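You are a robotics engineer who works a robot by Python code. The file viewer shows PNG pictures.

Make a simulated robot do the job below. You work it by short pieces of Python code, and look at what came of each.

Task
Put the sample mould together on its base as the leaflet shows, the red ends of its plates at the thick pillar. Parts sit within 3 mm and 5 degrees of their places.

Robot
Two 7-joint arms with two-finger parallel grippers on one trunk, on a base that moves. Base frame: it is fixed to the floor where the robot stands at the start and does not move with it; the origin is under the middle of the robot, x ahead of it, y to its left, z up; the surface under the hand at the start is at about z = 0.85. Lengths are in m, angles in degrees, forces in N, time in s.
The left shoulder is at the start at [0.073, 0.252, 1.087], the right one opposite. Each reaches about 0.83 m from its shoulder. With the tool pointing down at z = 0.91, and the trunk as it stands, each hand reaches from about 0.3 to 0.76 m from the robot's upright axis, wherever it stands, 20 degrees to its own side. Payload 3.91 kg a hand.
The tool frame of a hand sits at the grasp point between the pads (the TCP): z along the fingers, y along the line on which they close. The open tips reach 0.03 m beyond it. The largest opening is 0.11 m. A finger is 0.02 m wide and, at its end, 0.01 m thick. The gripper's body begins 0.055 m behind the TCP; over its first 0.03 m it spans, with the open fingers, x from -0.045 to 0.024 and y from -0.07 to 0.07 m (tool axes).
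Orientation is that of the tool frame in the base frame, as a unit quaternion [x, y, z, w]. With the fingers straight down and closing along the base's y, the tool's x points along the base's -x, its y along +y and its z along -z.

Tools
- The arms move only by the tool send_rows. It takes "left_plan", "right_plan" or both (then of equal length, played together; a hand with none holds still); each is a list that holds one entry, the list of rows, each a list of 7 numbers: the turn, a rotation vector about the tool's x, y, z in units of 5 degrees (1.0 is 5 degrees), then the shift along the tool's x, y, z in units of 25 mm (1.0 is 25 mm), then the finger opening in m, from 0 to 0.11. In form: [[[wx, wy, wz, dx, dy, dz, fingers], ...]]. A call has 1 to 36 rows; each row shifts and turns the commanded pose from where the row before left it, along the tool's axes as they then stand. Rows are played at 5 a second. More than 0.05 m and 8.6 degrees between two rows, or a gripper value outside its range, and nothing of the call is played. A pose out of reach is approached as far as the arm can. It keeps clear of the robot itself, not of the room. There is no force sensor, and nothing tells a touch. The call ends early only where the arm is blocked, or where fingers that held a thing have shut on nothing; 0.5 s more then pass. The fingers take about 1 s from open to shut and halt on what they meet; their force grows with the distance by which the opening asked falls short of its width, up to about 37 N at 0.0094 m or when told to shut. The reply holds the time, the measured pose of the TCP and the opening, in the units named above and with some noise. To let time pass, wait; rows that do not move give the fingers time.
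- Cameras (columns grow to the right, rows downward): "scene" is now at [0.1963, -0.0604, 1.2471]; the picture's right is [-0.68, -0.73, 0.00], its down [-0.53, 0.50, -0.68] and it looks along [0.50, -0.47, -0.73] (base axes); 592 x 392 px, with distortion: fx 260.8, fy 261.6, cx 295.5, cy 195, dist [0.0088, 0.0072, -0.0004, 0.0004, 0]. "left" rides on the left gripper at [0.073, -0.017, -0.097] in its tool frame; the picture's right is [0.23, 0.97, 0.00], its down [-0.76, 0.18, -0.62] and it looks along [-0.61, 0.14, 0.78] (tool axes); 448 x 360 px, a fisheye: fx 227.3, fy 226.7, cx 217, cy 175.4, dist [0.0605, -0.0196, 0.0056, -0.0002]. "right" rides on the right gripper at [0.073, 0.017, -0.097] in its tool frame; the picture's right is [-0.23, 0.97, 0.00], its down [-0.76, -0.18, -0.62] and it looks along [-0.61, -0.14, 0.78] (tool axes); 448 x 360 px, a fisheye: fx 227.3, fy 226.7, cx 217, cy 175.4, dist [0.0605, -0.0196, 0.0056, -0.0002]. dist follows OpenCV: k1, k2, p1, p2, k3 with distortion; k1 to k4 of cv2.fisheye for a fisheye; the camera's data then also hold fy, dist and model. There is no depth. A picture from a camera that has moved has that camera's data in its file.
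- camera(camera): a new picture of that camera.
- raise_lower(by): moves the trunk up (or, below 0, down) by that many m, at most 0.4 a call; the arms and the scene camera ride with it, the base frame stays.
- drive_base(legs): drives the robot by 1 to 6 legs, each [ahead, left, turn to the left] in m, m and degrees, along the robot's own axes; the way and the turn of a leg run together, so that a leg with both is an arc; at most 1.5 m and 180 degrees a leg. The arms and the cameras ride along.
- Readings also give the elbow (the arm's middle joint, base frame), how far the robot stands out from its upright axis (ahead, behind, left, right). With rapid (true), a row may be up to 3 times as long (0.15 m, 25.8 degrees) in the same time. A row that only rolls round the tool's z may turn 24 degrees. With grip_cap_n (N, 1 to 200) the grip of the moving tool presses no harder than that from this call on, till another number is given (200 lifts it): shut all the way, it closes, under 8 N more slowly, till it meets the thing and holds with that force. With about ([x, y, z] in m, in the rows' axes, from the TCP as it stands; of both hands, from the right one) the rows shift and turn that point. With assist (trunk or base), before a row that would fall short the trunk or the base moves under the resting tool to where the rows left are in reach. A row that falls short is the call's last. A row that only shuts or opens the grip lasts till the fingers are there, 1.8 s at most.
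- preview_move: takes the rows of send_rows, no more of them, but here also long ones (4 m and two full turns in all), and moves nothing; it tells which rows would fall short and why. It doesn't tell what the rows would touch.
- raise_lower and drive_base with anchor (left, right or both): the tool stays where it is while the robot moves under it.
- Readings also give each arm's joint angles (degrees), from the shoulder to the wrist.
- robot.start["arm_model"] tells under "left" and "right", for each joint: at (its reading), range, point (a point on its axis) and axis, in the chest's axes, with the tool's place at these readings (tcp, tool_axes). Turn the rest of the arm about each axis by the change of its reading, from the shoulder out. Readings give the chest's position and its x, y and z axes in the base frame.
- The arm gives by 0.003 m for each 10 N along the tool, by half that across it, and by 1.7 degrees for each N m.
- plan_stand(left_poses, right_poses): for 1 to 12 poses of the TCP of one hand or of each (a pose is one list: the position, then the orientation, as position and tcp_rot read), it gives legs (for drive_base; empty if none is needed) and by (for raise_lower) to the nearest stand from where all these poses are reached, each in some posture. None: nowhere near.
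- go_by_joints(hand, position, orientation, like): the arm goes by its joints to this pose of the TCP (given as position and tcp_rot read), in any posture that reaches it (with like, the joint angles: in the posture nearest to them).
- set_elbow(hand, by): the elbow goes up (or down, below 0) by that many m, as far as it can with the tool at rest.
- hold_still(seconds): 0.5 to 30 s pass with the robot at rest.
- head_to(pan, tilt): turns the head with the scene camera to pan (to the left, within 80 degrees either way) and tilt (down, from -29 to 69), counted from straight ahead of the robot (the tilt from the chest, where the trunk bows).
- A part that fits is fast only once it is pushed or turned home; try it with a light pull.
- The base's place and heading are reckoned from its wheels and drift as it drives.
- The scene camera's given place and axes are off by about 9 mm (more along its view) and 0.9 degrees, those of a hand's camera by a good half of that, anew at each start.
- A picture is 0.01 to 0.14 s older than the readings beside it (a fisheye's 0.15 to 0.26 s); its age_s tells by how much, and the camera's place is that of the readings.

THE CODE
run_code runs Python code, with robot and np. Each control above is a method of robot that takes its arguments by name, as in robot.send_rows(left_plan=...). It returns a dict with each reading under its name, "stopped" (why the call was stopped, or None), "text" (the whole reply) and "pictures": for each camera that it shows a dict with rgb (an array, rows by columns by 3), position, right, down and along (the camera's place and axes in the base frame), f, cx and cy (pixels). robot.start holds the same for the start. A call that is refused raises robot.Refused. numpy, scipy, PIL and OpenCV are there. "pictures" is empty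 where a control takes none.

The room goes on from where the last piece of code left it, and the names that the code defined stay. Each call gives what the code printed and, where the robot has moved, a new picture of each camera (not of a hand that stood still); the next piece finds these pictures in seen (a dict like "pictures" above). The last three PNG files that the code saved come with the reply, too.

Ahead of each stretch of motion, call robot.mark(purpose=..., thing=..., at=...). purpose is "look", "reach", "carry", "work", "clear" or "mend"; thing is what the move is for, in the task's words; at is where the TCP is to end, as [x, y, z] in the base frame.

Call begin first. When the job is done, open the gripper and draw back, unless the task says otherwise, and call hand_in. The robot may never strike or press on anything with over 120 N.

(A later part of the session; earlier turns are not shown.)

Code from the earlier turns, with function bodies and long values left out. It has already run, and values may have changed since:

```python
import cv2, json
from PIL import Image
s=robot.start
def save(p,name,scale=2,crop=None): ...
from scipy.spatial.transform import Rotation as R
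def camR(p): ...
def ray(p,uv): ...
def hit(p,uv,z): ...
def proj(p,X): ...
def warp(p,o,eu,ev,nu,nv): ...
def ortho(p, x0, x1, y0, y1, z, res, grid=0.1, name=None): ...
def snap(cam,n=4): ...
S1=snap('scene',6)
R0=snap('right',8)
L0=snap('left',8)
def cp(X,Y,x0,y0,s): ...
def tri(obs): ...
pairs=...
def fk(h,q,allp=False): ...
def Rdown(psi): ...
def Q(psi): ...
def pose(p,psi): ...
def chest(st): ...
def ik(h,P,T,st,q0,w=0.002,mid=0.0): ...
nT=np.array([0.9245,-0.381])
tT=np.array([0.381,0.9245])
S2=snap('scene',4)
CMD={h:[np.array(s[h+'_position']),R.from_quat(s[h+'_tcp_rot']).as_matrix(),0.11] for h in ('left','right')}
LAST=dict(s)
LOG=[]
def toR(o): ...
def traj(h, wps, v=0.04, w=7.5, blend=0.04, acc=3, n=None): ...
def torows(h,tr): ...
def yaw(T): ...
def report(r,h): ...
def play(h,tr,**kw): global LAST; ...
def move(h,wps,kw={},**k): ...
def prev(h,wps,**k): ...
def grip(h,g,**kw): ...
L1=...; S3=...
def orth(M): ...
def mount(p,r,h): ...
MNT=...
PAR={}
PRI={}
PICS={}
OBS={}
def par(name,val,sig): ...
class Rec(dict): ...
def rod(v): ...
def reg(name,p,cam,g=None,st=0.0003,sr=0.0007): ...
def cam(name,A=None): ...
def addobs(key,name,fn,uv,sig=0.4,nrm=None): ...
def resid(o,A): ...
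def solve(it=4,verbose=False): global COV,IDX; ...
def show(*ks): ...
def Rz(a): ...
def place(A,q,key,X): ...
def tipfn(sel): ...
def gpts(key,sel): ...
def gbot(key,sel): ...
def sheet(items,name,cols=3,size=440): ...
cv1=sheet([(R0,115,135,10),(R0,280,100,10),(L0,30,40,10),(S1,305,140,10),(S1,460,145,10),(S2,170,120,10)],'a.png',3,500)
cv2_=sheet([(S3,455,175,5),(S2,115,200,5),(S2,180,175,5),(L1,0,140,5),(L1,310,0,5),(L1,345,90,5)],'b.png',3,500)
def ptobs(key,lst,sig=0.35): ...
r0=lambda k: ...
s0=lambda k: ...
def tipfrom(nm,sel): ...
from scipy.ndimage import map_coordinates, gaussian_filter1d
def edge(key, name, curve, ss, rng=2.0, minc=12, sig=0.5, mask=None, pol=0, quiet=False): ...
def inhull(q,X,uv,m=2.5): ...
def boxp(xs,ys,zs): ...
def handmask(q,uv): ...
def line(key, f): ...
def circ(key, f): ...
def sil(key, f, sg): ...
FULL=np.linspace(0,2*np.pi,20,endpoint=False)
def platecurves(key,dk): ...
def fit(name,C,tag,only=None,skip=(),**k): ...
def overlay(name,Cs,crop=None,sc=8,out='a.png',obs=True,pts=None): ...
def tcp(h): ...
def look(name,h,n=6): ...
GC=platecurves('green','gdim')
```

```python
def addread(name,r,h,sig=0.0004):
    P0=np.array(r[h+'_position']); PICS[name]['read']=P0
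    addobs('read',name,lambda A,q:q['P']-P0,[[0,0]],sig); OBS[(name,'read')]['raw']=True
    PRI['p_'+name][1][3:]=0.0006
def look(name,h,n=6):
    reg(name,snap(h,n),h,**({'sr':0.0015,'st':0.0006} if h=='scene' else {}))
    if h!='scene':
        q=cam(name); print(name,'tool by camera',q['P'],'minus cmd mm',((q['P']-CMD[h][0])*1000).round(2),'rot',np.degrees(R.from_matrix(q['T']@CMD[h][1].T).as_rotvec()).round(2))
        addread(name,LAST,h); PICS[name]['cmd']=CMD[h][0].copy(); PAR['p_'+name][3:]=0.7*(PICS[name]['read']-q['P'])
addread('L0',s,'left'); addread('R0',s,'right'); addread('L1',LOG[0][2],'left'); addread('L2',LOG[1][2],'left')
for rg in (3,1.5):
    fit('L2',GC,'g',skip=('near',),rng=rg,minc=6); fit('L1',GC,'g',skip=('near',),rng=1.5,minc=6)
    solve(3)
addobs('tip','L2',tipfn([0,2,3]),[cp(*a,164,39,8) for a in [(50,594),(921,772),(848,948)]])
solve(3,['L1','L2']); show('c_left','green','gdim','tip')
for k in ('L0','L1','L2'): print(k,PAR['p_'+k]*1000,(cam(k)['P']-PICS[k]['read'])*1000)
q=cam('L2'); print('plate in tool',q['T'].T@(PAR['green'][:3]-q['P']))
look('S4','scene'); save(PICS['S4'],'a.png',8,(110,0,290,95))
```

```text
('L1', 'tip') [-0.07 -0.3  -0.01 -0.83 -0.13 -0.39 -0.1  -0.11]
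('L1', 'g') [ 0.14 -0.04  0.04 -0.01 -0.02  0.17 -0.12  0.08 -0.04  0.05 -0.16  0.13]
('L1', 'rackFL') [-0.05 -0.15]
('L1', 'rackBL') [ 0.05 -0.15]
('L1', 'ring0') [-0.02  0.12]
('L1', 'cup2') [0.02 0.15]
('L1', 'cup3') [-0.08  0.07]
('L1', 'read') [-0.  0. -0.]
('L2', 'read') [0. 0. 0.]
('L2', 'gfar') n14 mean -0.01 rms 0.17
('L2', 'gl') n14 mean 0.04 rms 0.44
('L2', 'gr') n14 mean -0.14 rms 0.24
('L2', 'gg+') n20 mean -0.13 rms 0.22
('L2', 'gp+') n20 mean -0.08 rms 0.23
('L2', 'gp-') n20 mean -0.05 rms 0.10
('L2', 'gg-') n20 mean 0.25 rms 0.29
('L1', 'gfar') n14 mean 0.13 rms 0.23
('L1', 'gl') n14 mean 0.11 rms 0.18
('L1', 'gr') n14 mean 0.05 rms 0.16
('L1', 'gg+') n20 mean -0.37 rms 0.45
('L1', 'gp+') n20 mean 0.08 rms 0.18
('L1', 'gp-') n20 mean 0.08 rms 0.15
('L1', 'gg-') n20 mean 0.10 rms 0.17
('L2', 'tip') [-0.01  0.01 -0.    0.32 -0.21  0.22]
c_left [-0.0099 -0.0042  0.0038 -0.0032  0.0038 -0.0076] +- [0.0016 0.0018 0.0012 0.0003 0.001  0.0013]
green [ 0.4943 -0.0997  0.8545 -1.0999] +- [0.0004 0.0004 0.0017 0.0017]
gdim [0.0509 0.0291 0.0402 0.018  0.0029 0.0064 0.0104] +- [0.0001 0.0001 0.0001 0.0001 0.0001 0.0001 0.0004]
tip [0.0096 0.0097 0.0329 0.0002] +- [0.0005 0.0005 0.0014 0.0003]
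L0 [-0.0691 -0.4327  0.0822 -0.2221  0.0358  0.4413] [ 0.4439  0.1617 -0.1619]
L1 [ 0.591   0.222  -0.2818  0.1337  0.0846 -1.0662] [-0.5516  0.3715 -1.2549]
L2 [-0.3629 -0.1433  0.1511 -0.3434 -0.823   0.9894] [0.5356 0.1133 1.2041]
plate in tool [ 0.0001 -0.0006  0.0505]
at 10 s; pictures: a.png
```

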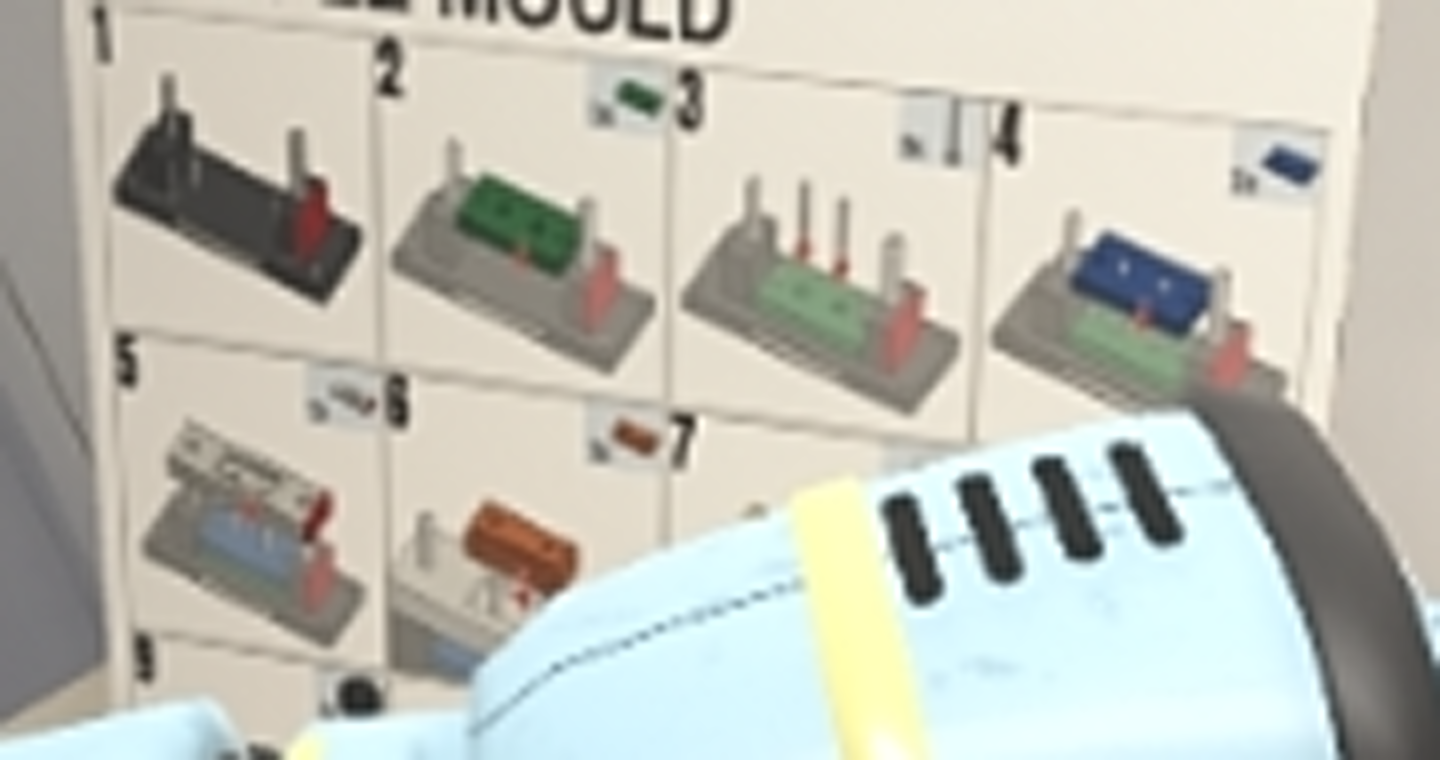

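```python
def shift(pa,pb,pts):
    a=cv2.cvtColor(pa['rgb'],cv2.COLOR_RGB2GRAY).astype(np.float32); b=cv2.cvtColor(pb['rgb'],cv2.COLOR_RGB2GRAY).astype(np.float32); out=[]
    for u,v in pts:
        W=np.array([[1,0,u-12],[0,1,v-12]],np.float32)
        cc,W=cv2.findTransformECC(a[v-12:v+12,u-12:u+12],b,W,cv2.MOTION_TRANSLATION,(3,50,1e-5),None,1)
        X=hit(pa,[u,v],0.86)
        print((u,v),'seen',(W[:,2]-[u-12,v-12]).round(2),'by readings',(proj(pb,X)[0]-[u,v]).round(2))
shift(S3,PICS['S4'],[(252,222),(480,225),(530,298),(178,210)])
print(S3['position'],PICS['S4']['position'],S3['along'],PICS['S4']['along'])
Rn=snap('right',4); print(R0['position'],Rn['position'],LAST['right_position'])
shift(R0,Rn,[(182,68),(160,125),(88,78),(250,135)])
```

```text
(252, 222) seen [-0.19 -0.27] by readings [-0.19 -0.34]
(480, 225) seen [ 0.8  -0.32] by readings [ 0.72 -0.32]
(530, 298) seen [ 1.11 -0.05] by readings [ 1.14 -0.03]
(178, 210) seen [-0.47 -0.37] by readings [-0.47 -0.37]
[ 0.2184 -0.0074  1.2463] [ 0.2191 -0.0075  1.2444] [ 0.6676 -0.0577 -0.7423] [ 0.6675 -0.0577 -0.7424]
[ 0.2231 -0.3837  1.2724] [ 0.2231 -0.3836  1.2725] [0.297, -0.4006, 1.1753]
(182, 68) seen [-0.07 -0.12] by readings [-0.02 -0.09]
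(160, 125) seen [ 0.01 -0.11] by readings [-0.01 -0.09]
(88, 78) seen [ 0.01 -0.1 ] by readings [ 0.01 -0.09]
(250, 135) seen [-0.01 -0.15] by readings [-0.03 -0.08]
at 10 s; pictures: none, as the robot has not moved
```

```python
for c in ('left','right','scene'): par('b_'+c,[0.4],0.5)
_edge0=edge
def edge(key,name,curve,ss,**k):
    _edge0(key,name,curve,ss,**k); o=OBS.get((name,key))
    if o is None: return
    g=PICS[name]['rgb'].astype(float).mean(2)
    a,b=[map_coordinates(g,(o['uv']+sg*1.5*o['nrm']).T[::-1],order=1) for sg in (1,-1)]
    o['con']=(a-b)/(a+b+1); o['bk']='b_'+PICS[name]['cam']; o['used']=o['used']+[o['bk']]
def resid(o,A):
    q=cam(o['name'],A)
    if o.get('raw'): return np.atleast_1d(o['fn'](A,q))/o['sig']
    d=proj(q,o['fn'](A,q))-o['uv']
    if o['nrm'] is None: return d.ravel()/o['sig']
    e=(d*o['nrm']).sum(1)
    if 'con' in o: e=e-A[o['bk']][0]*o['con']
    return e/o['sig']
for n_ in ('L0','L1','L2'): fit(n_,GC,'g',skip=('near',)+(('r','g+') if n_=='L0' else ()),rng=1.5,minc=6)
solve(4,['L0','L1','L2']); show('c_left','b_left','green','gdim','tip')
for k in ('L0','L1','L2'): print(k,PAR['p_'+k]*1000,(cam(k)['P']-PICS[k]['read'])*1000)
q=cam('L2'); print('plate in tool',q['T'].T@(PAR['green'][:3]-q['P']))
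```

```text
('L0', 'tip') [ 0.08  0.38  0.24  0.32  0.44 -0.25 -0.16  0.52]
('L1', 'tip') [-0.06 -0.3  -0.01 -0.83 -0.14 -0.38 -0.11 -0.1 ]
('L0', 'g') [-0.08  0.46  0.12  0.1  -0.   -0.17 -0.08  0.01 -0.42  0.22 -0.03  0.23]
('L1', 'g') [ 0.12  0.    0.03  0.07 -0.01  0.19 -0.11  0.14 -0.14  0.14 -0.13  0.26]
('L0', 'scrFL') [-0.1   0.07]
('L0', 'scrBL') [-0.02 -0.24]
('L1', 'rackFL') [-0.07 -0.14]
('L1', 'rackBL') [ 0.04 -0.13]
('L0', 'blkFO') [-0.03  0.22]
('L0', 'ring0') [0.14 0.15]
('L1', 'ring0') [0.02 0.13]
('L0', 'cup2') [-0.02  0.13]
('L1', 'cup2') [0.02 0.12]
('L0', 'cup3') [0.04 0.27]
('L1', 'cup3') [-0.07  0.06]
('L0', 'knob') [-0.03  0.  ]
('L0', 'read') [ 0.  0. -0.]
('L1', 'read') [-0.  0. -0.]
('L2', 'read') [0. 0. 0.]
('L2', 'tip') [ 0.   -0.   -0.01  0.33 -0.22  0.23]
('L0', 'gfar') n14 mean 0.00 rms 0.06
('L0', 'gl') n14 mean -0.04 rms 0.11
('L0', 'gp+') n20 mean -0.17 rms 0.24
('L0', 'gp-') n20 mean -0.07 rms 0.17
('L0', 'gg-') n20 mean -0.09 rms 0.17
('L1', 'gfar') n14 mean 0.20 rms 0.27
('L1', 'gl') n14 mean 0.17 rms 0.22
('L1', 'gr') n14 mean 0.08 rms 0.17
('L1', 'gg+') n20 mean -0.13 rms 0.27
('L1', 'gp+') n20 mean 0.08 rms 0.18
('L1', 'gp-') n20 mean 0.07 rms 0.14
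('L1', 'gg-') n20 mean 0.01 rms 0.16
('L2', 'gfar') n14 mean 0.01 rms 0.16
('L2', 'gl') n14 mean 0.07 rms 0.42
('L2', 'gr') n14 mean -0.15 rms 0.26
('L2', 'gg+') n20 mean 0.05 rms 0.24
('L2', 'gp+') n20 mean -0.05 rms 0.18
('L2', 'gp-') n20 mean 0.02 rms 0.10
('L2', 'gg-') n20 mean 0.07 rms 0.17
c_left [-0.0093 -0.0041  0.0038 -0.0032  0.0039 -0.0075] +- [0.0016 0.0018 0.0012 0.0003 0.001  0.0013]
b_left [0.6444] +- [0.15]
green [ 0.4943 -0.0997  0.8546 -1.1002] +- [0.0004 0.0004 0.0016 0.0017]
gdim [0.0509 0.0291 0.0401 0.018  0.0032 0.0066 0.0103] +- [0.0001 0.0001 0.0001 0.0001 0.0001 0.0001 0.0004]
tip [0.0096 0.0097 0.0329 0.0001] +- [0.0005 0.0005 0.0014 0.0003]
L0 [-0.0582 -0.4088  0.1387 -0.252   0.0422  0.475 ] [ 0.4107  0.1733 -0.1297]
L1 [ 0.5689  0.2213 -0.2964  0.1451  0.0553 -1.1252] [-0.5409  0.3393 -1.3126]
L2 [-0.3581 -0.1219  0.1324 -0.3453 -0.8156  0.9504] [0.5305 0.1203 1.1639]
plate in tool [ 0.0001 -0.0006  0.0503]
at 10 s; pictures: none, as the robot has not moved
```

```python
Ln=snap('left',4); pts=[(235,74),(227,103),(212,166),(405,90)]
shift(PICS['L2'],Ln,pts); print(Ln['position'],Ln['age_s'])
r=robot.hold_still(seconds=0.5); report(r,'left')
Ln=snap('left',4); shift(PICS['L2'],Ln,pts); print(Ln['position'],Ln['age_s'])
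```

```text
(235, 74) seen [0.01 0.03] by readings [-0.02 -0.01]
(227, 103) seen [-0.01  0.01] by readings [-0.01 -0.  ]
(212, 166) seen [ 0.01 -0.01] by readings [-0.01  0.  ]
(405, 90) seen [ 0.01 -0.02] by readings [-0.01 -0.  ]
[ 0.4472 -0.0416  1.0011] 0.185
left t 10.2 stop None pos [0.4944, -0.0995, 0.9038] err mm [ 0.6 -1.  -1.2] rot err [ 0.06  0.1  -0.13] psi -63.0 grip 0.0759
   q [123.1, -4.6, -91.6, 73.5, 92.8, -89.1, 15.0] elbow [0.4022, 0.1927, 1.0955] base [-0.0039, -0.0017, 0.1] chest [0.0558, -0.0002, 1.0955]
(235, 74) seen [0.1  1.37] by readings [-0.17  0.3 ]
(227, 103) seen [-0.1  1.6] by readings [-0.16  0.26]
(212, 166) seen [-0.26  1.96] by readings [-0.12  0.16]
(405, 90) seen [2.13 2.16] by readings [-0.27  0.19]
[ 0.4471 -0.0414  1.0012] 0.196
at 10 s; pictures: scene
```

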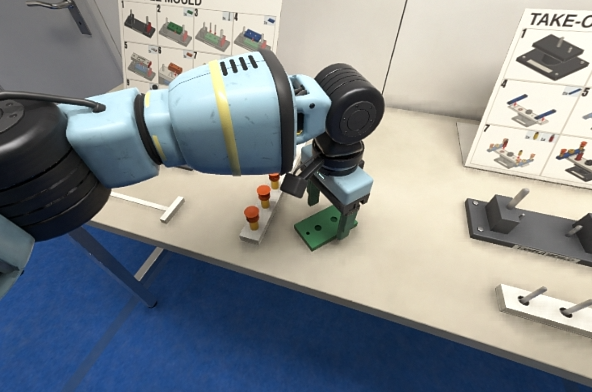

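```python
for k in list(OBS):
    if k[0]=='L2' and k[1]!='tip': del OBS[k]
del OBS[('L1','read')]; PRI['p_L1'][1][:]=[0.002,0.002,0.02,0.002,0.002,0.004]
look('L3','left')
for rg in (2.5,1.5):
    fit('L3',GC,'g',skip=('near',),rng=rg,minc=6); solve(3)
solve(2,['L3']); show('c_left','b_left','green','gdim','tip')
for k in ('L0','L1','L3'): print(k,PAR['p_'+k]*1000,(cam(k)['P']-PICS[k]['read'])*1000)
q=cam('L3'); print('plate in tool',q['T'].T@(PAR['green'][:3]-q['P']))
print(proj(q,[PAR['cup2'],PAR['cup3'],PAR['rackBL']]))
cv1=sheet([(PICS['L3'],383,65,10),(PICS['L3'],383,130,10),(PICS['L3'],0,175,10)],'a.png',3,500)
```

```text
L3 tool by camera [ 0.4953 -0.0985  0.9041] minus cmd mm [ 1.48 -0.02 -0.91] rot [ 0.09  0.14 -0.15]
('L3', 'read') [0. 0. 0.]
('L3', 'gfar') n14 mean 0.12 rms 0.20
('L3', 'gl') n14 mean 0.11 rms 0.34
('L3', 'gr') n14 mean -0.06 rms 0.17
('L3', 'gg+') n20 mean 0.07 rms 0.18
('L3', 'gp+') n20 mean -0.06 rms 0.15
('L3', 'gp-') n20 mean 0.04 rms 0.12
('L3', 'gg-') n20 mean 0.06 rms 0.13
c_left [-0.0102 -0.0028  0.0035 -0.0034  0.0036 -0.0078] +- [0.0016 0.0019 0.0012 0.0004 0.001  0.0013]
b_left [0.6673] +- [0.1368]
green [ 0.4937 -0.0993  0.8564 -1.1002] +- [0.0005 0.0005 0.0017 0.0017]
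gdim [0.0507 0.029  0.0399 0.018  0.0032 0.0065 0.0104] +- [0.0001 0.0001 0.0001 0.0001 0.0001 0.0001 0.0004]
tip [0.0098 0.0095 0.0328 0.0001] +- [0.0005 0.0005 0.0014 0.0003]
L0 [-0.1842 -0.2381 -0.0301 -0.3112 -0.0274  0.5014] [ 0.3379  0.0793 -0.118 ]
L1 [ 1.3632 -0.8857 -1.7536 -0.2045 -0.2761 -0.9813] [-0.8666  0.0145 -1.1606]
L3 [-0.0699  0.155   0.0454 -0.6737 -0.7361 -0.2689] [0.0912 0.4391 0.016 ]
plate in tool [ 0.0002 -0.0008  0.0474]
[[411.2357  92.0962]
 [408.9055 158.3841]
 [ 18.0492 208.6561]]
at 10 s; pictures: a.png
```

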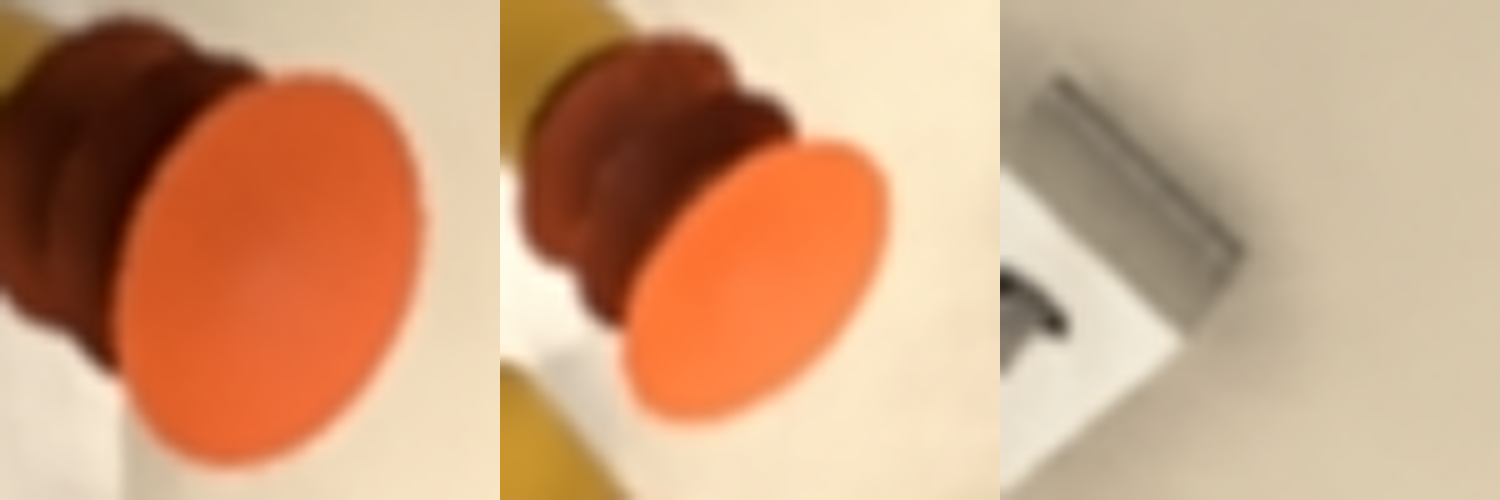

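```python
ptobs('rackBL',[('L3',cv1(1190,344))])
_look=look
def look(name,h,n=6,wait=True):
    global LAST
    if wait: LAST=robot.hold_still(seconds=0.5)
    _look(name,h,n)
tg=CMD['left'][0]+CMD['left'][1]@[0.0002,-0.0008,0.023]
r=move('left',[(tg,None,0.072)],v=0.015)
r=grip('left',0.045)
look('L4','left')
q=cam('L4'); d=q['T'].T@(PAR['green'][:3]-q['P']); print(d)
par('h_green',[-d[0],d[1],-d[2],0,0,0],[0.01,0.01,0.01,0.02,0.005,0.005])
HG=platecurves('h_green','gdim')
for rg in (2.5,1.5):
    fit('L4',HG,'hg',skip=('near',),rng=rg,minc=5); solve(3)
solve(1,['L4']); show('h_green','gdim','c_left'); overlay('L4',[HG])
```

```text
left t 11.2 stop None pos [0.4936, -0.0988, 0.881] err mm [ 0.6 -0.1 -1. ] rot err [ 0.06  0.1  -0.13] psi -63.0 grip 0.0732
   q [120.9, -4.7, -92.8, 73.6, 91.0, -87.5, 15.2] elbow [0.4028, 0.1944, 1.0849] base [-0.0039, -0.0017, 0.1] chest [0.0559, -0.0002, 1.0955]
left t 12.0 stop None pos [0.4937, -0.0988, 0.8811] err mm [ 0.7 -0.1 -0.9] rot err [ 0.06  0.1  -0.13] psi -63.0 grip 0.0576
   q [120.9, -4.7, -92.8, 73.6, 91.0, -87.5, 15.2] elbow [0.4028, 0.1944, 1.0849] base [-0.0039, -0.0017, 0.1] chest [0.0559, -0.0002, 1.0955]
L4 tool by camera [ 0.4935 -0.099   0.8814] minus cmd mm [ 0.48 -0.36 -0.59] rot [ 0.04  0.18 -0.19]
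[-0.0005 -0.0001  0.0248]
no edge L4 hgfar
no edge L4 hgfar
('L4', 'read') [-0. -0.  0.]
('L4', 'hgl') n9 mean 0.02 rms 0.12
('L4', 'hgr') n6 mean -0.01 rms 0.21
('L4', 'hgg+') n20 mean 0.11 rms 0.13
('L4', 'hgp+') n20 mean -0.02 rms 0.09
('L4', 'hgp-') n20 mean 0.05 rms 0.14
('L4', 'hgg-') n20 mean 0.00 rms 0.13
h_green [-0.0001  0.0003 -0.0249 -0.0014  0.0004 -0.0012] +- [0.0006 0.0002 0.0016 0.0022 0.0047 0.0036]
gdim [0.0507 0.029  0.0399 0.018  0.0032 0.0065 0.0104] +- [0.0001 0.0001 0.0001 0.0001 0.0001 0.0001 0.0004]
c_left [-0.01   -0.003   0.0037 -0.0033  0.0037 -0.0078] +- [0.0016 0.0019 0.0012 0.0004 0.001  0.0013]
L4 crop (162, 45, 301, 211) 7
at 13 s; pictures: scene, left, a.png
```

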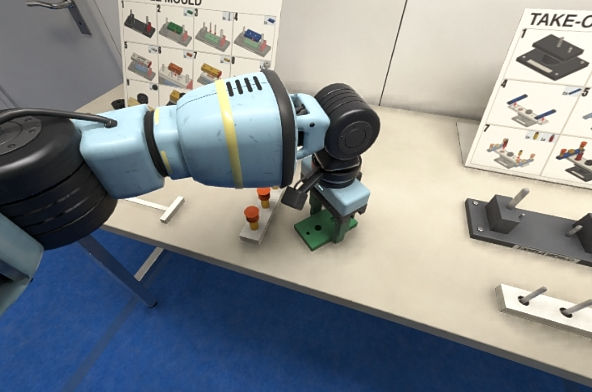

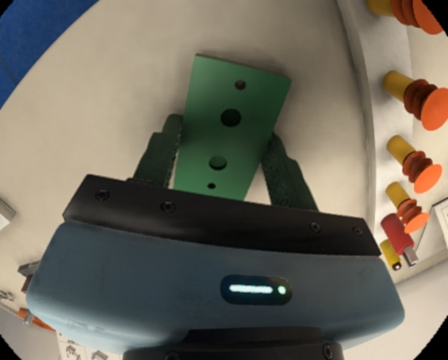

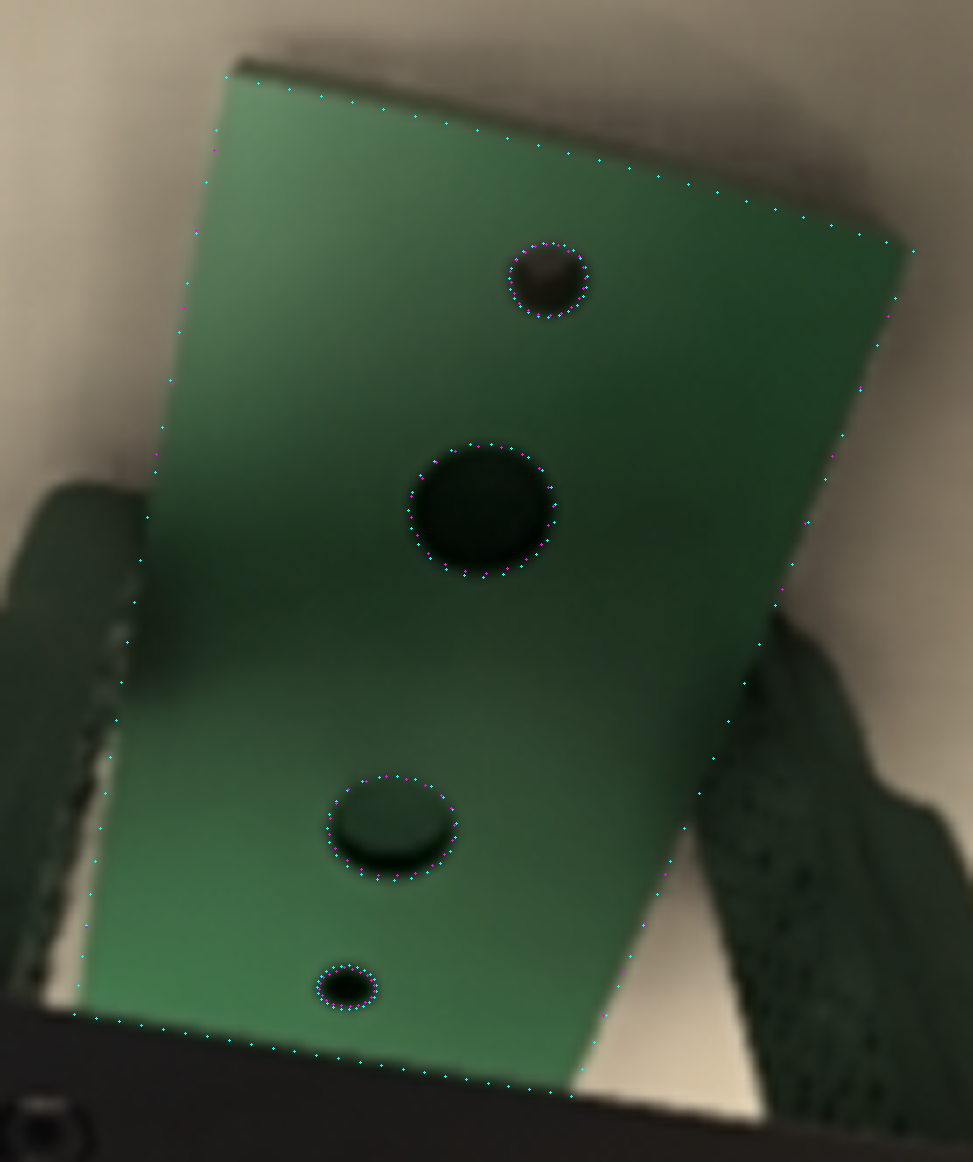

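```python
mc=(PAR['scrBL']+PAR['scrFR'])/2; print(mc,np.degrees(np.arctan2(*(PAR['scrFR']-PAR['scrFL'])[[1,0]])))
bh=hit(cam('S1'),[cp(*a,170,140,8) for a in [(272,384),(250,418),(210,478),(184,517)]],0.854); print(bh,np.degrees(np.arctan2(*(bh[0]-bh[3])[[1,0]])))
bc=bh.mean(0)
LP=[([mc[0],mc[1],1.0],-113),([mc[0],mc[1],0.89],-113),([0.33,-0.357,0.91],-113),([0.6,0.0,1.03],-55),([bc[0],bc[1],1.0],4),([bc[0],bc[1],0.88],4),([0.712,0.074,0.885],-23)]
for n,t,hd,dz in [(0.05,-0.02,-50,0),(0.04,-0.01,-50,0.0),(0.05,0,-55,0)]:
    xy=n*nT+t*tT; st=(xy[0],xy[1],hd,dz); print(st)
    q=LAST['left_joint angles']
    for P,psi in LP:
        q,e,mg,el=ik('left',P,Rdown(psi),st,q,mid=0.01); print(np.round(P,3),psi,q.round(0),round(e,4),round(mg),el)
# leaflet corners
lf=[tri([(cam('S1'),a),(cam('R0'),b)]) for a,b in [(cp(1168,197,200,65,7),cp(690,1608,330,90,8))]]; print(lf, hit(cam('S1'),[cp(915,1035,200,65,7),cp(97,735,200,65,7)],0.847))
print(LAST['stands out'])
```

```text
[ 0.4455 -0.4711  0.8594] -112.97530312287591
[[0.8009 0.368  0.854 ]
 [0.7796 0.366  0.854 ]
 [0.7443 0.363  0.854 ]
 [0.7228 0.3612 0.854 ]] 4.988756246880278
(np.float64(0.038605), np.float64(-0.037540000000000004), -50, 0)
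[ 0.445 -0.471  1.   ] -113 [136.   8. -97.  65. 106. -92.  -7.] 0.0 23 [ 0.5042 -0.1686  1.172 ]
[ 0.445 -0.471  0.89 ] -113 [ 127.    9. -102.   69.  100.  -82.   -5.] 0.0 32 [ 0.5138 -0.1725  1.1178]
[ 0.33  -0.357  0.91 ] -113 [ 133.   17. -101.  108.   99.  -80.   26.] 0.0 35 [ 0.5399 -0.1366  1.1511]
[0.6  0.   1.03] -55 [ 124.   94.  -67.  125.  106. -112.   29.] 0.0001 3 [0.5406 0.2779 1.0995]
[0.762 0.365 1.   ] 4 [ 90. 117. -64.  64. 103. -94.   5.] 0.0 21 [0.4553 0.342  1.163 ]
[0.762 0.365 0.88 ] 4 [ 95. 114. -86.  68. 108. -76.   6.] 0.0 33 [0.4615 0.3439 1.1373]
[0.712 0.074 0.885] -23 [ 99. 102. -74. 107.  93. -83.  32.] 0.0 32 [0.5128 0.307  1.1106]
(np.float64(0.03317), np.float64(-0.024485), -50, 0.0)
[ 0.445 -0.471  1.   ] -113 [136.   6. -98.  60. 106. -92. -10.] 0.0 23 [ 0.4877 -0.166   1.1705]
[ 0.445 -0.471  0.89 ] -113 [ 127.    7. -103.   64.  101.  -82.   -8.] 0.0 30 [ 0.4982 -0.1692  1.1163]
[ 0.33  -0.357  0.91 ] -113 [ 133.   16. -102.  104.  100.  -79.   24.] 0.0 36 [ 0.5304 -0.1282  1.1523]
[0.6  0.   1.03] -55 [ 139.   91.  -82.  123.  105. -112.   30.] 0.0 3 [0.5451 0.2783 1.0983]
[0.762 0.365 1.   ] 4 [ 91. 115. -63.  65. 101. -95.   7.] 0.0 20 [0.4553 0.3531 1.1573]
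[0.762 0.365 0.88 ] 4 [ 95. 113. -85.  68. 107. -76.   8.] 0.0 34 [0.4603 0.3547 1.1343]
[0.712 0.074 0.885] -23 [100. 100. -75. 106.  92. -84.  33.] 0.0 31 [0.5168 0.3112 1.1047]
(np.float64(0.046225), np.float64(-0.01905), -55, 0)
[ 0.445 -0.471  1.   ] -113 [136.  13. -98.  68. 106. -92.  -4.] 0.0 23 [ 0.5195 -0.172   1.1725]
[ 0.445 -0.471  0.89 ] -113 [ 127.   14. -102.   72.  100.  -82.   -2.] 0.0 33 [ 0.5286 -0.1765  1.1188]
[ 0.33  -0.357  0.91 ] -113 [ 133.   20. -101.  109.   99.  -80.   29.] 0.0 35 [ 0.5502 -0.1467  1.1503]
[0.6  0.   1.03] -55 [ 84. 108. -34. 128. 111. -99.  27.] 0.0 16 [0.5281 0.2942 1.1606]
[0.762 0.365 1.   ] 4 [ 92. 125. -71.  69. 107. -91.   6.] 0.0 22 [0.4543 0.3451 1.1755]
[0.762 0.365 0.88 ] 4 [100. 122. -92.  72. 107. -75.   7.] 0.0 25 [0.4619 0.3494 1.1407]
[0.712 0.074 0.885] -23 [102. 109. -79. 111.  93. -81.  34.] 0.0 33 [0.5196 0.3111 1.1199]
[(array([ 0.747 , -0.0381,  1.1499]), [array([ 0.6, -4.2]), array([-0.8, -2.8])])] [[0.7574 0.0051 0.847 ]
 [0.9141 0.3896 0.847 ]]
[0.555, 0.306, 0.311, 0.636]
at 13 s; pictures: none, as the robot has not moved
```

```python
def leg_to(x,y,hd):
    x0,y0,h0=LAST['robot x, y, heading']; th=np.radians(hd-h0); d=Rz(-np.radians(h0))[:2,:2]@[x-x0,y-y0]
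    V=np.array([[np.sin(th),-(1-np.cos(th))],[1-np.cos(th),np.sin(th)]])/th if abs(th)>1e-4 else np.eye(2)
    a=np.linalg.solve(V,d); return [float(a[0]),float(a[1]),float(np.degrees(th))]
def resync():
    for h in ('left','right'):
        CMD[h][0]=np.array(LAST[h+'_position']); CMD[h][1]=R.from_quat(LAST[h+'_tcp_rot']).as_matrix()
robot.mark(purpose="carry",thing="green plate",at=[mc[0],mc[1],0.893])
r=move('left',[(CMD['left'][0]+[0,0,0.118],None,None)])
lg=leg_to(0.033,-0.0245,-48); print(lg)
LAST=robot.drive_base(legs=[lg]); print(LAST['text'])
LAST=robot.hold_still(seconds=0.5); resync()
look('L5','left',wait=False); look('R1','right',wait=False); look('S5','scene',wait=False)
save(PICS['L5'],'a.png',3); save(PICS['R1'],'b.png',3); save(PICS['S5'],'c.png',2.5)
```

```text
left t 13.9 stop None pos [0.493, -0.0986, 1.0008] err mm [0.  0.1 0.8] rot err [ 0.22  0.14 -0.19] psi -63.1 grip 0.0578
   q [131.4, -5.6, -85.5, 70.1, 99.0, -97.0, 13.6] elbow [0.3957, 0.1897, 1.1505] base [-0.0039, -0.0017, 0.1] chest [0.0554, -0.0006, 1.0973]
[0.044266830015876106, -0.006033379598368349, -48.1]
time: 16.6
left_position: [0.2953, -0.4556, 1.0016]
left_tcp_rot: [0.824, 0.566, 0.001, 0.0]
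left_grip_width: 0.0578
left_joint angles: [131.4, -5.6, -85.5, 70.1, 99.0, -96.9, 13.6]
left_elbow: [0.4429, -0.1897, 1.1478]
right_position: [-0.0603, -0.5121, 1.1758]
right_tcp_rot: [0.405, 0.914, 0.001, 0.0]
right_grip_width: 0.1099
right_joint angles: [41.3, 110.5, 31.4, 116.9, -49.2, 114.4, -139.9]
right_elbow: [-0.3261, -0.4514, 1.2182]
trunk travel left (down, up): [-0.351, 0.163]
robot x, y, heading: [0.0364, -0.0249, -47.9]
stands out: [0.555, 0.306, 0.312, 0.636]
chest position: [0.0756, -0.0641, 1.0958]
chest axes: [[0.5772, -0.6376, -0.5101], [0.7414, 0.6711, 0.0001], [0.3423, -0.3782, 0.8601]]
head pan, tilt: [-4.9, 47.9]
L5 tool by camera [ 0.2942 -0.4559  1.0016] minus cmd mm [-1.23 -0.07  0.07] rot [ 0.01 -0.08  0.15]
R1 tool by camera [-0.0609 -0.5117  1.1754] minus cmd mm [-0.71  0.59 -0.32] rot [ 0.09  0.03 -0.02]
at 17 s; pictures: scene, right, left, a.png, b.png, c.png
```

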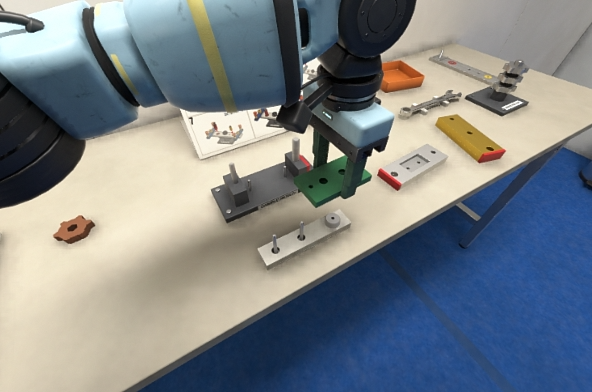

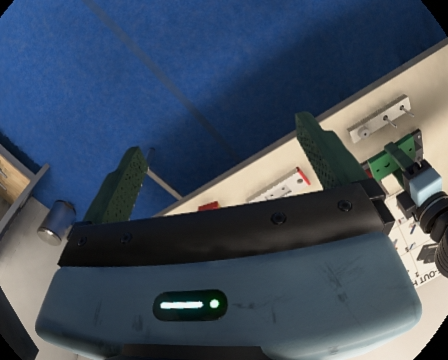

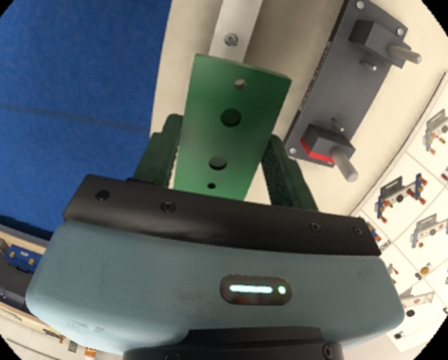

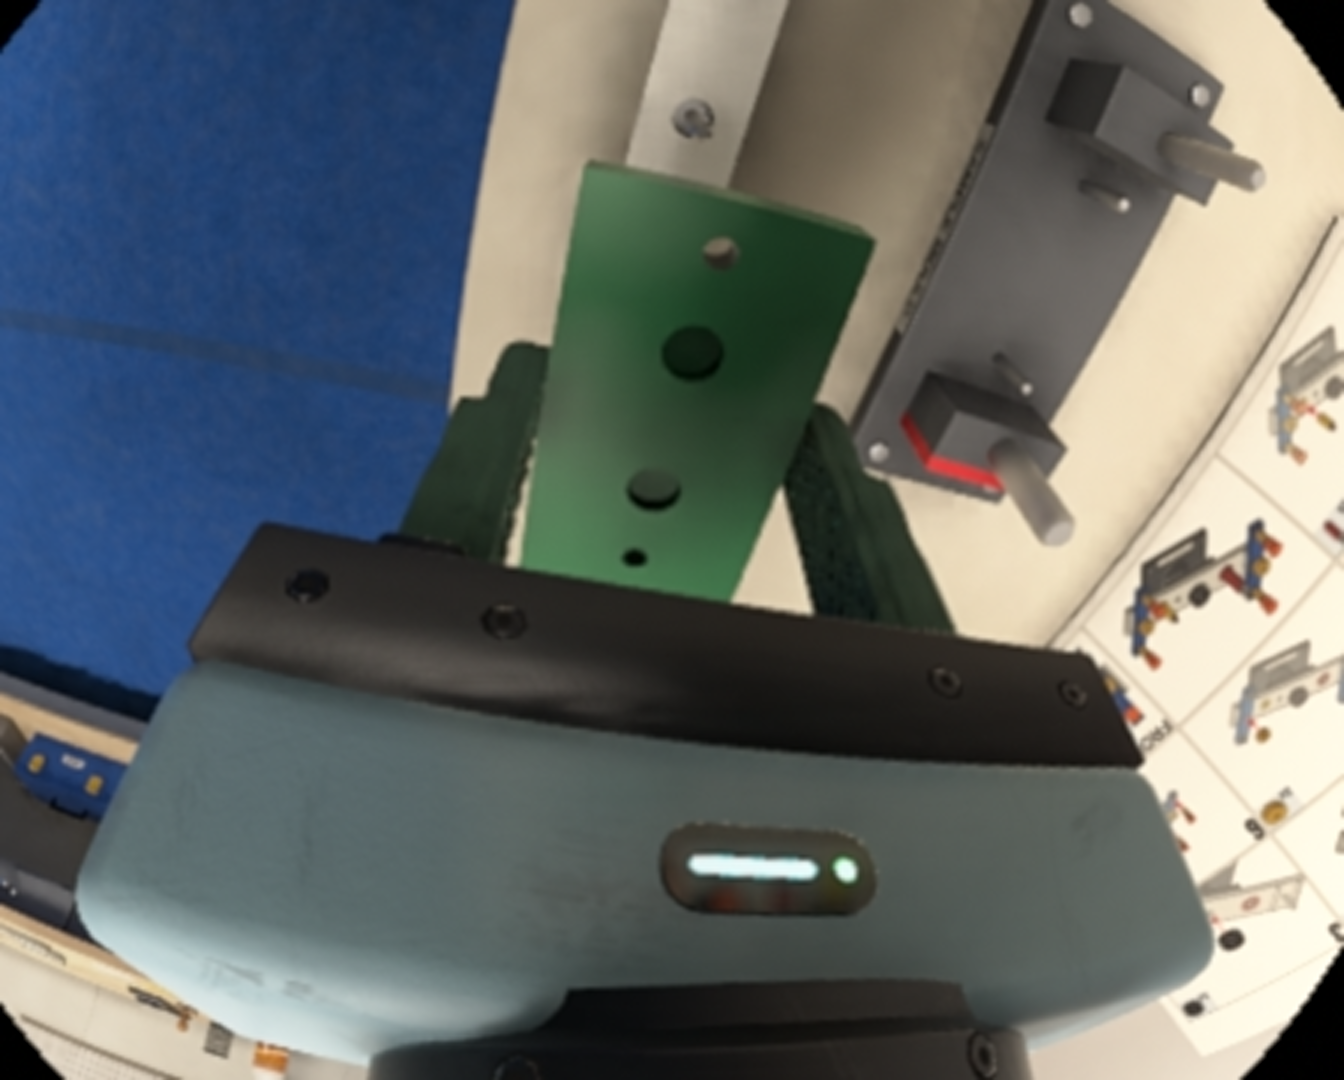

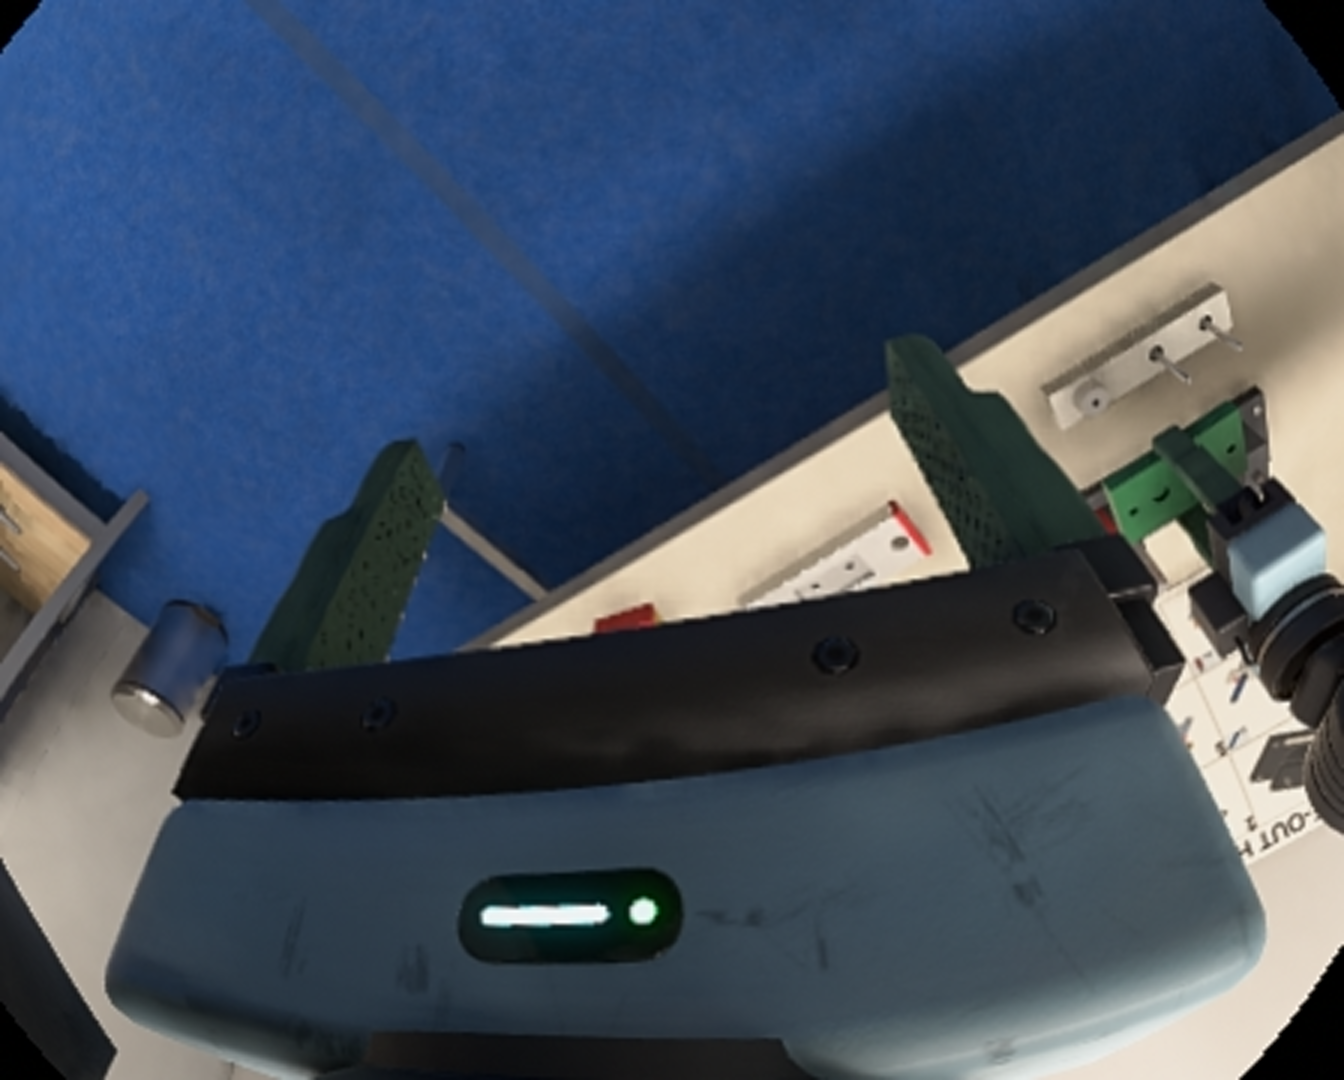

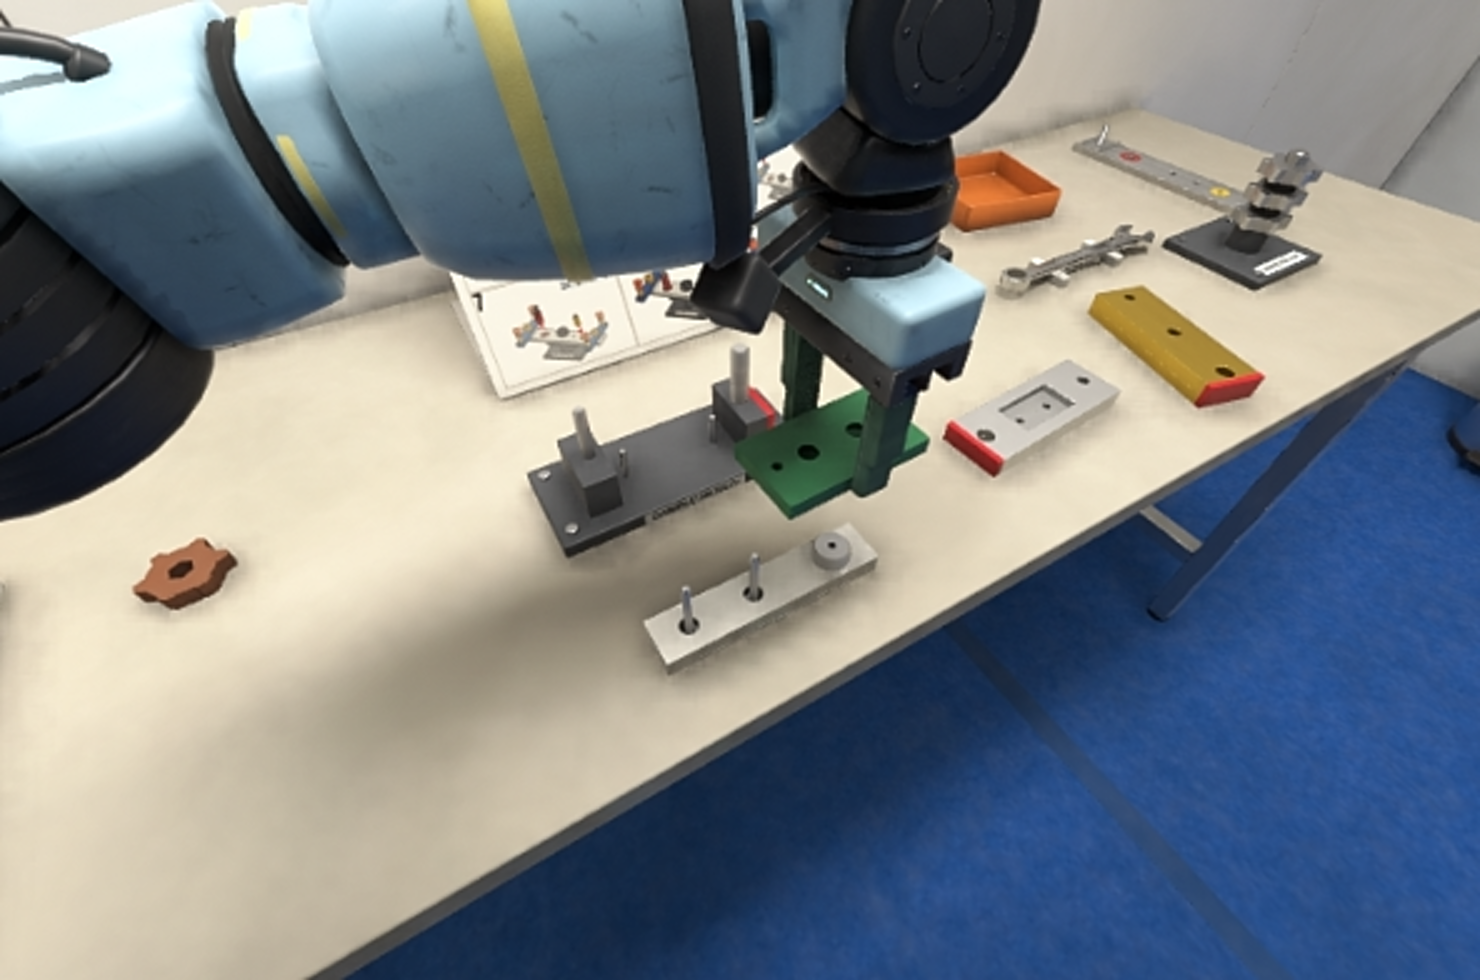

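```python
par('m1',[mc[0],mc[1],0.8565,np.radians(-113)],1); par('m0',[mc[0],mc[1],0.8565,np.radians(-113)],1)
# base hl,hw,th | screw x,y,z,r | block x0,x1,hw,h | pillar x,r thin,r thick,top | guide r, top
par('mb',[0.111,0.045,0.01],0.005); par('ms',[0.098,0.032,0.0025,0.004],0.003); par('mk',[0.053,0.081,0.029,0.036],0.005); par('mp',[0.067,0.005,0.007,0.084],0.005); par('mg',[0.0025,0.026],0.003)
S8=np.linspace(0.1,0.9,8); S14=np.linspace(0.06,0.94,14)
def mouldcurves(key):
    C={}
    for nm,(a,b) in {'far':((1,-1),(1,1)),'l':((1,1),(-1,1)),'near':((-1,1),(-1,-1)),'r':((-1,-1),(1,-1))}.items():
        C['b'+nm]=(line(key,lambda A,a=a,b=b:[[a[0]*A['mb'][0],a[1]*A['mb'][1],0],[b[0]*A['mb'][0],b[1]*A['mb'][1],0]]),S14)
    for sx,t in ((1,'+'),(-1,'-')):
        for sy,u in ((1,'l'),(-1,'r')):
            C['s'+t+u]=(circ(key,lambda A,sx=sx,sy=sy:A['ms']*[sx,sy,1,1]),FULL)
            C['k'+t+u]=(line(key,lambda A,sx=sx,sy=sy:[[sx*A['mk'][0],sy*A['mk'][2],A['mk'][3]],[sx*A['mk'][1],sy*A['mk'][2],A['mk'][3]]]),S8)
            C['P'+t+u]=(sil(key,lambda A,sx=sx:(sx*A['mp'][0],0,A['mk'][3],A['mp'][3]-0.004,A['mp'][2 if sx>0 else 1]),sy),S14)
            C['G'+t+u]=(sil(key,lambda A,sx=sx:(sx*A['gdim'][2],0,0,A['mg'][1]-0.002,A['mg'][0]),sy),S8)
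        for i,u in ((0,'i'),(1,'o')):
            C['k'+t+u]=(line(key,lambda A,sx=sx,i=i:[[sx*A['mk'][i],-A['mk'][2],A['mk'][3]],[sx*A['mk'][i],A['mk'][2],A['mk'][3]]]),S8)
    return C
def mpt(A,nm):
    sx=1 if nm[1]=='+' else -1; sy=1 if nm[-1]=='l' else -1
    if nm[0]=='s': return A['ms'][:3]*[sx,sy,1]
    if nm[0]=='P': return [sx*A['mp'][0],0,A['mp'][3]]
    if nm[0]=='G': return [sx*A['gdim'][2],0,A['mg'][1]]
    if nm[0] in 'kf': return [sx*A['mk'][0 if nm[2]=='i' else 1],sy*A['mk'][2],A['mk'][3] if nm[0]=='k' else 0]
    if nm[0]=='b': return [sx*A['mb'][0],sy*A['mb'][1],0]
def mobs(name,key,d,sig=0.4):
    ks=list(d); addobs('mpts',name,lambda A,q:place(A,q,key,[mpt(A,k) for k in ks]),[d[k] for k in ks],sig)
M1=mouldcurves('m1'); M0=mouldcurves('m0')
save(PICS['L5'],'a.png',10,(320,0,440,100)); save(PICS['L5'],'b.png',10,(275,100,375,195)); save(PICS['S5'],'c.png',9,(200,130,360,275))
```

```text
at 17 s; pictures: a.png, b.png, c.png
```

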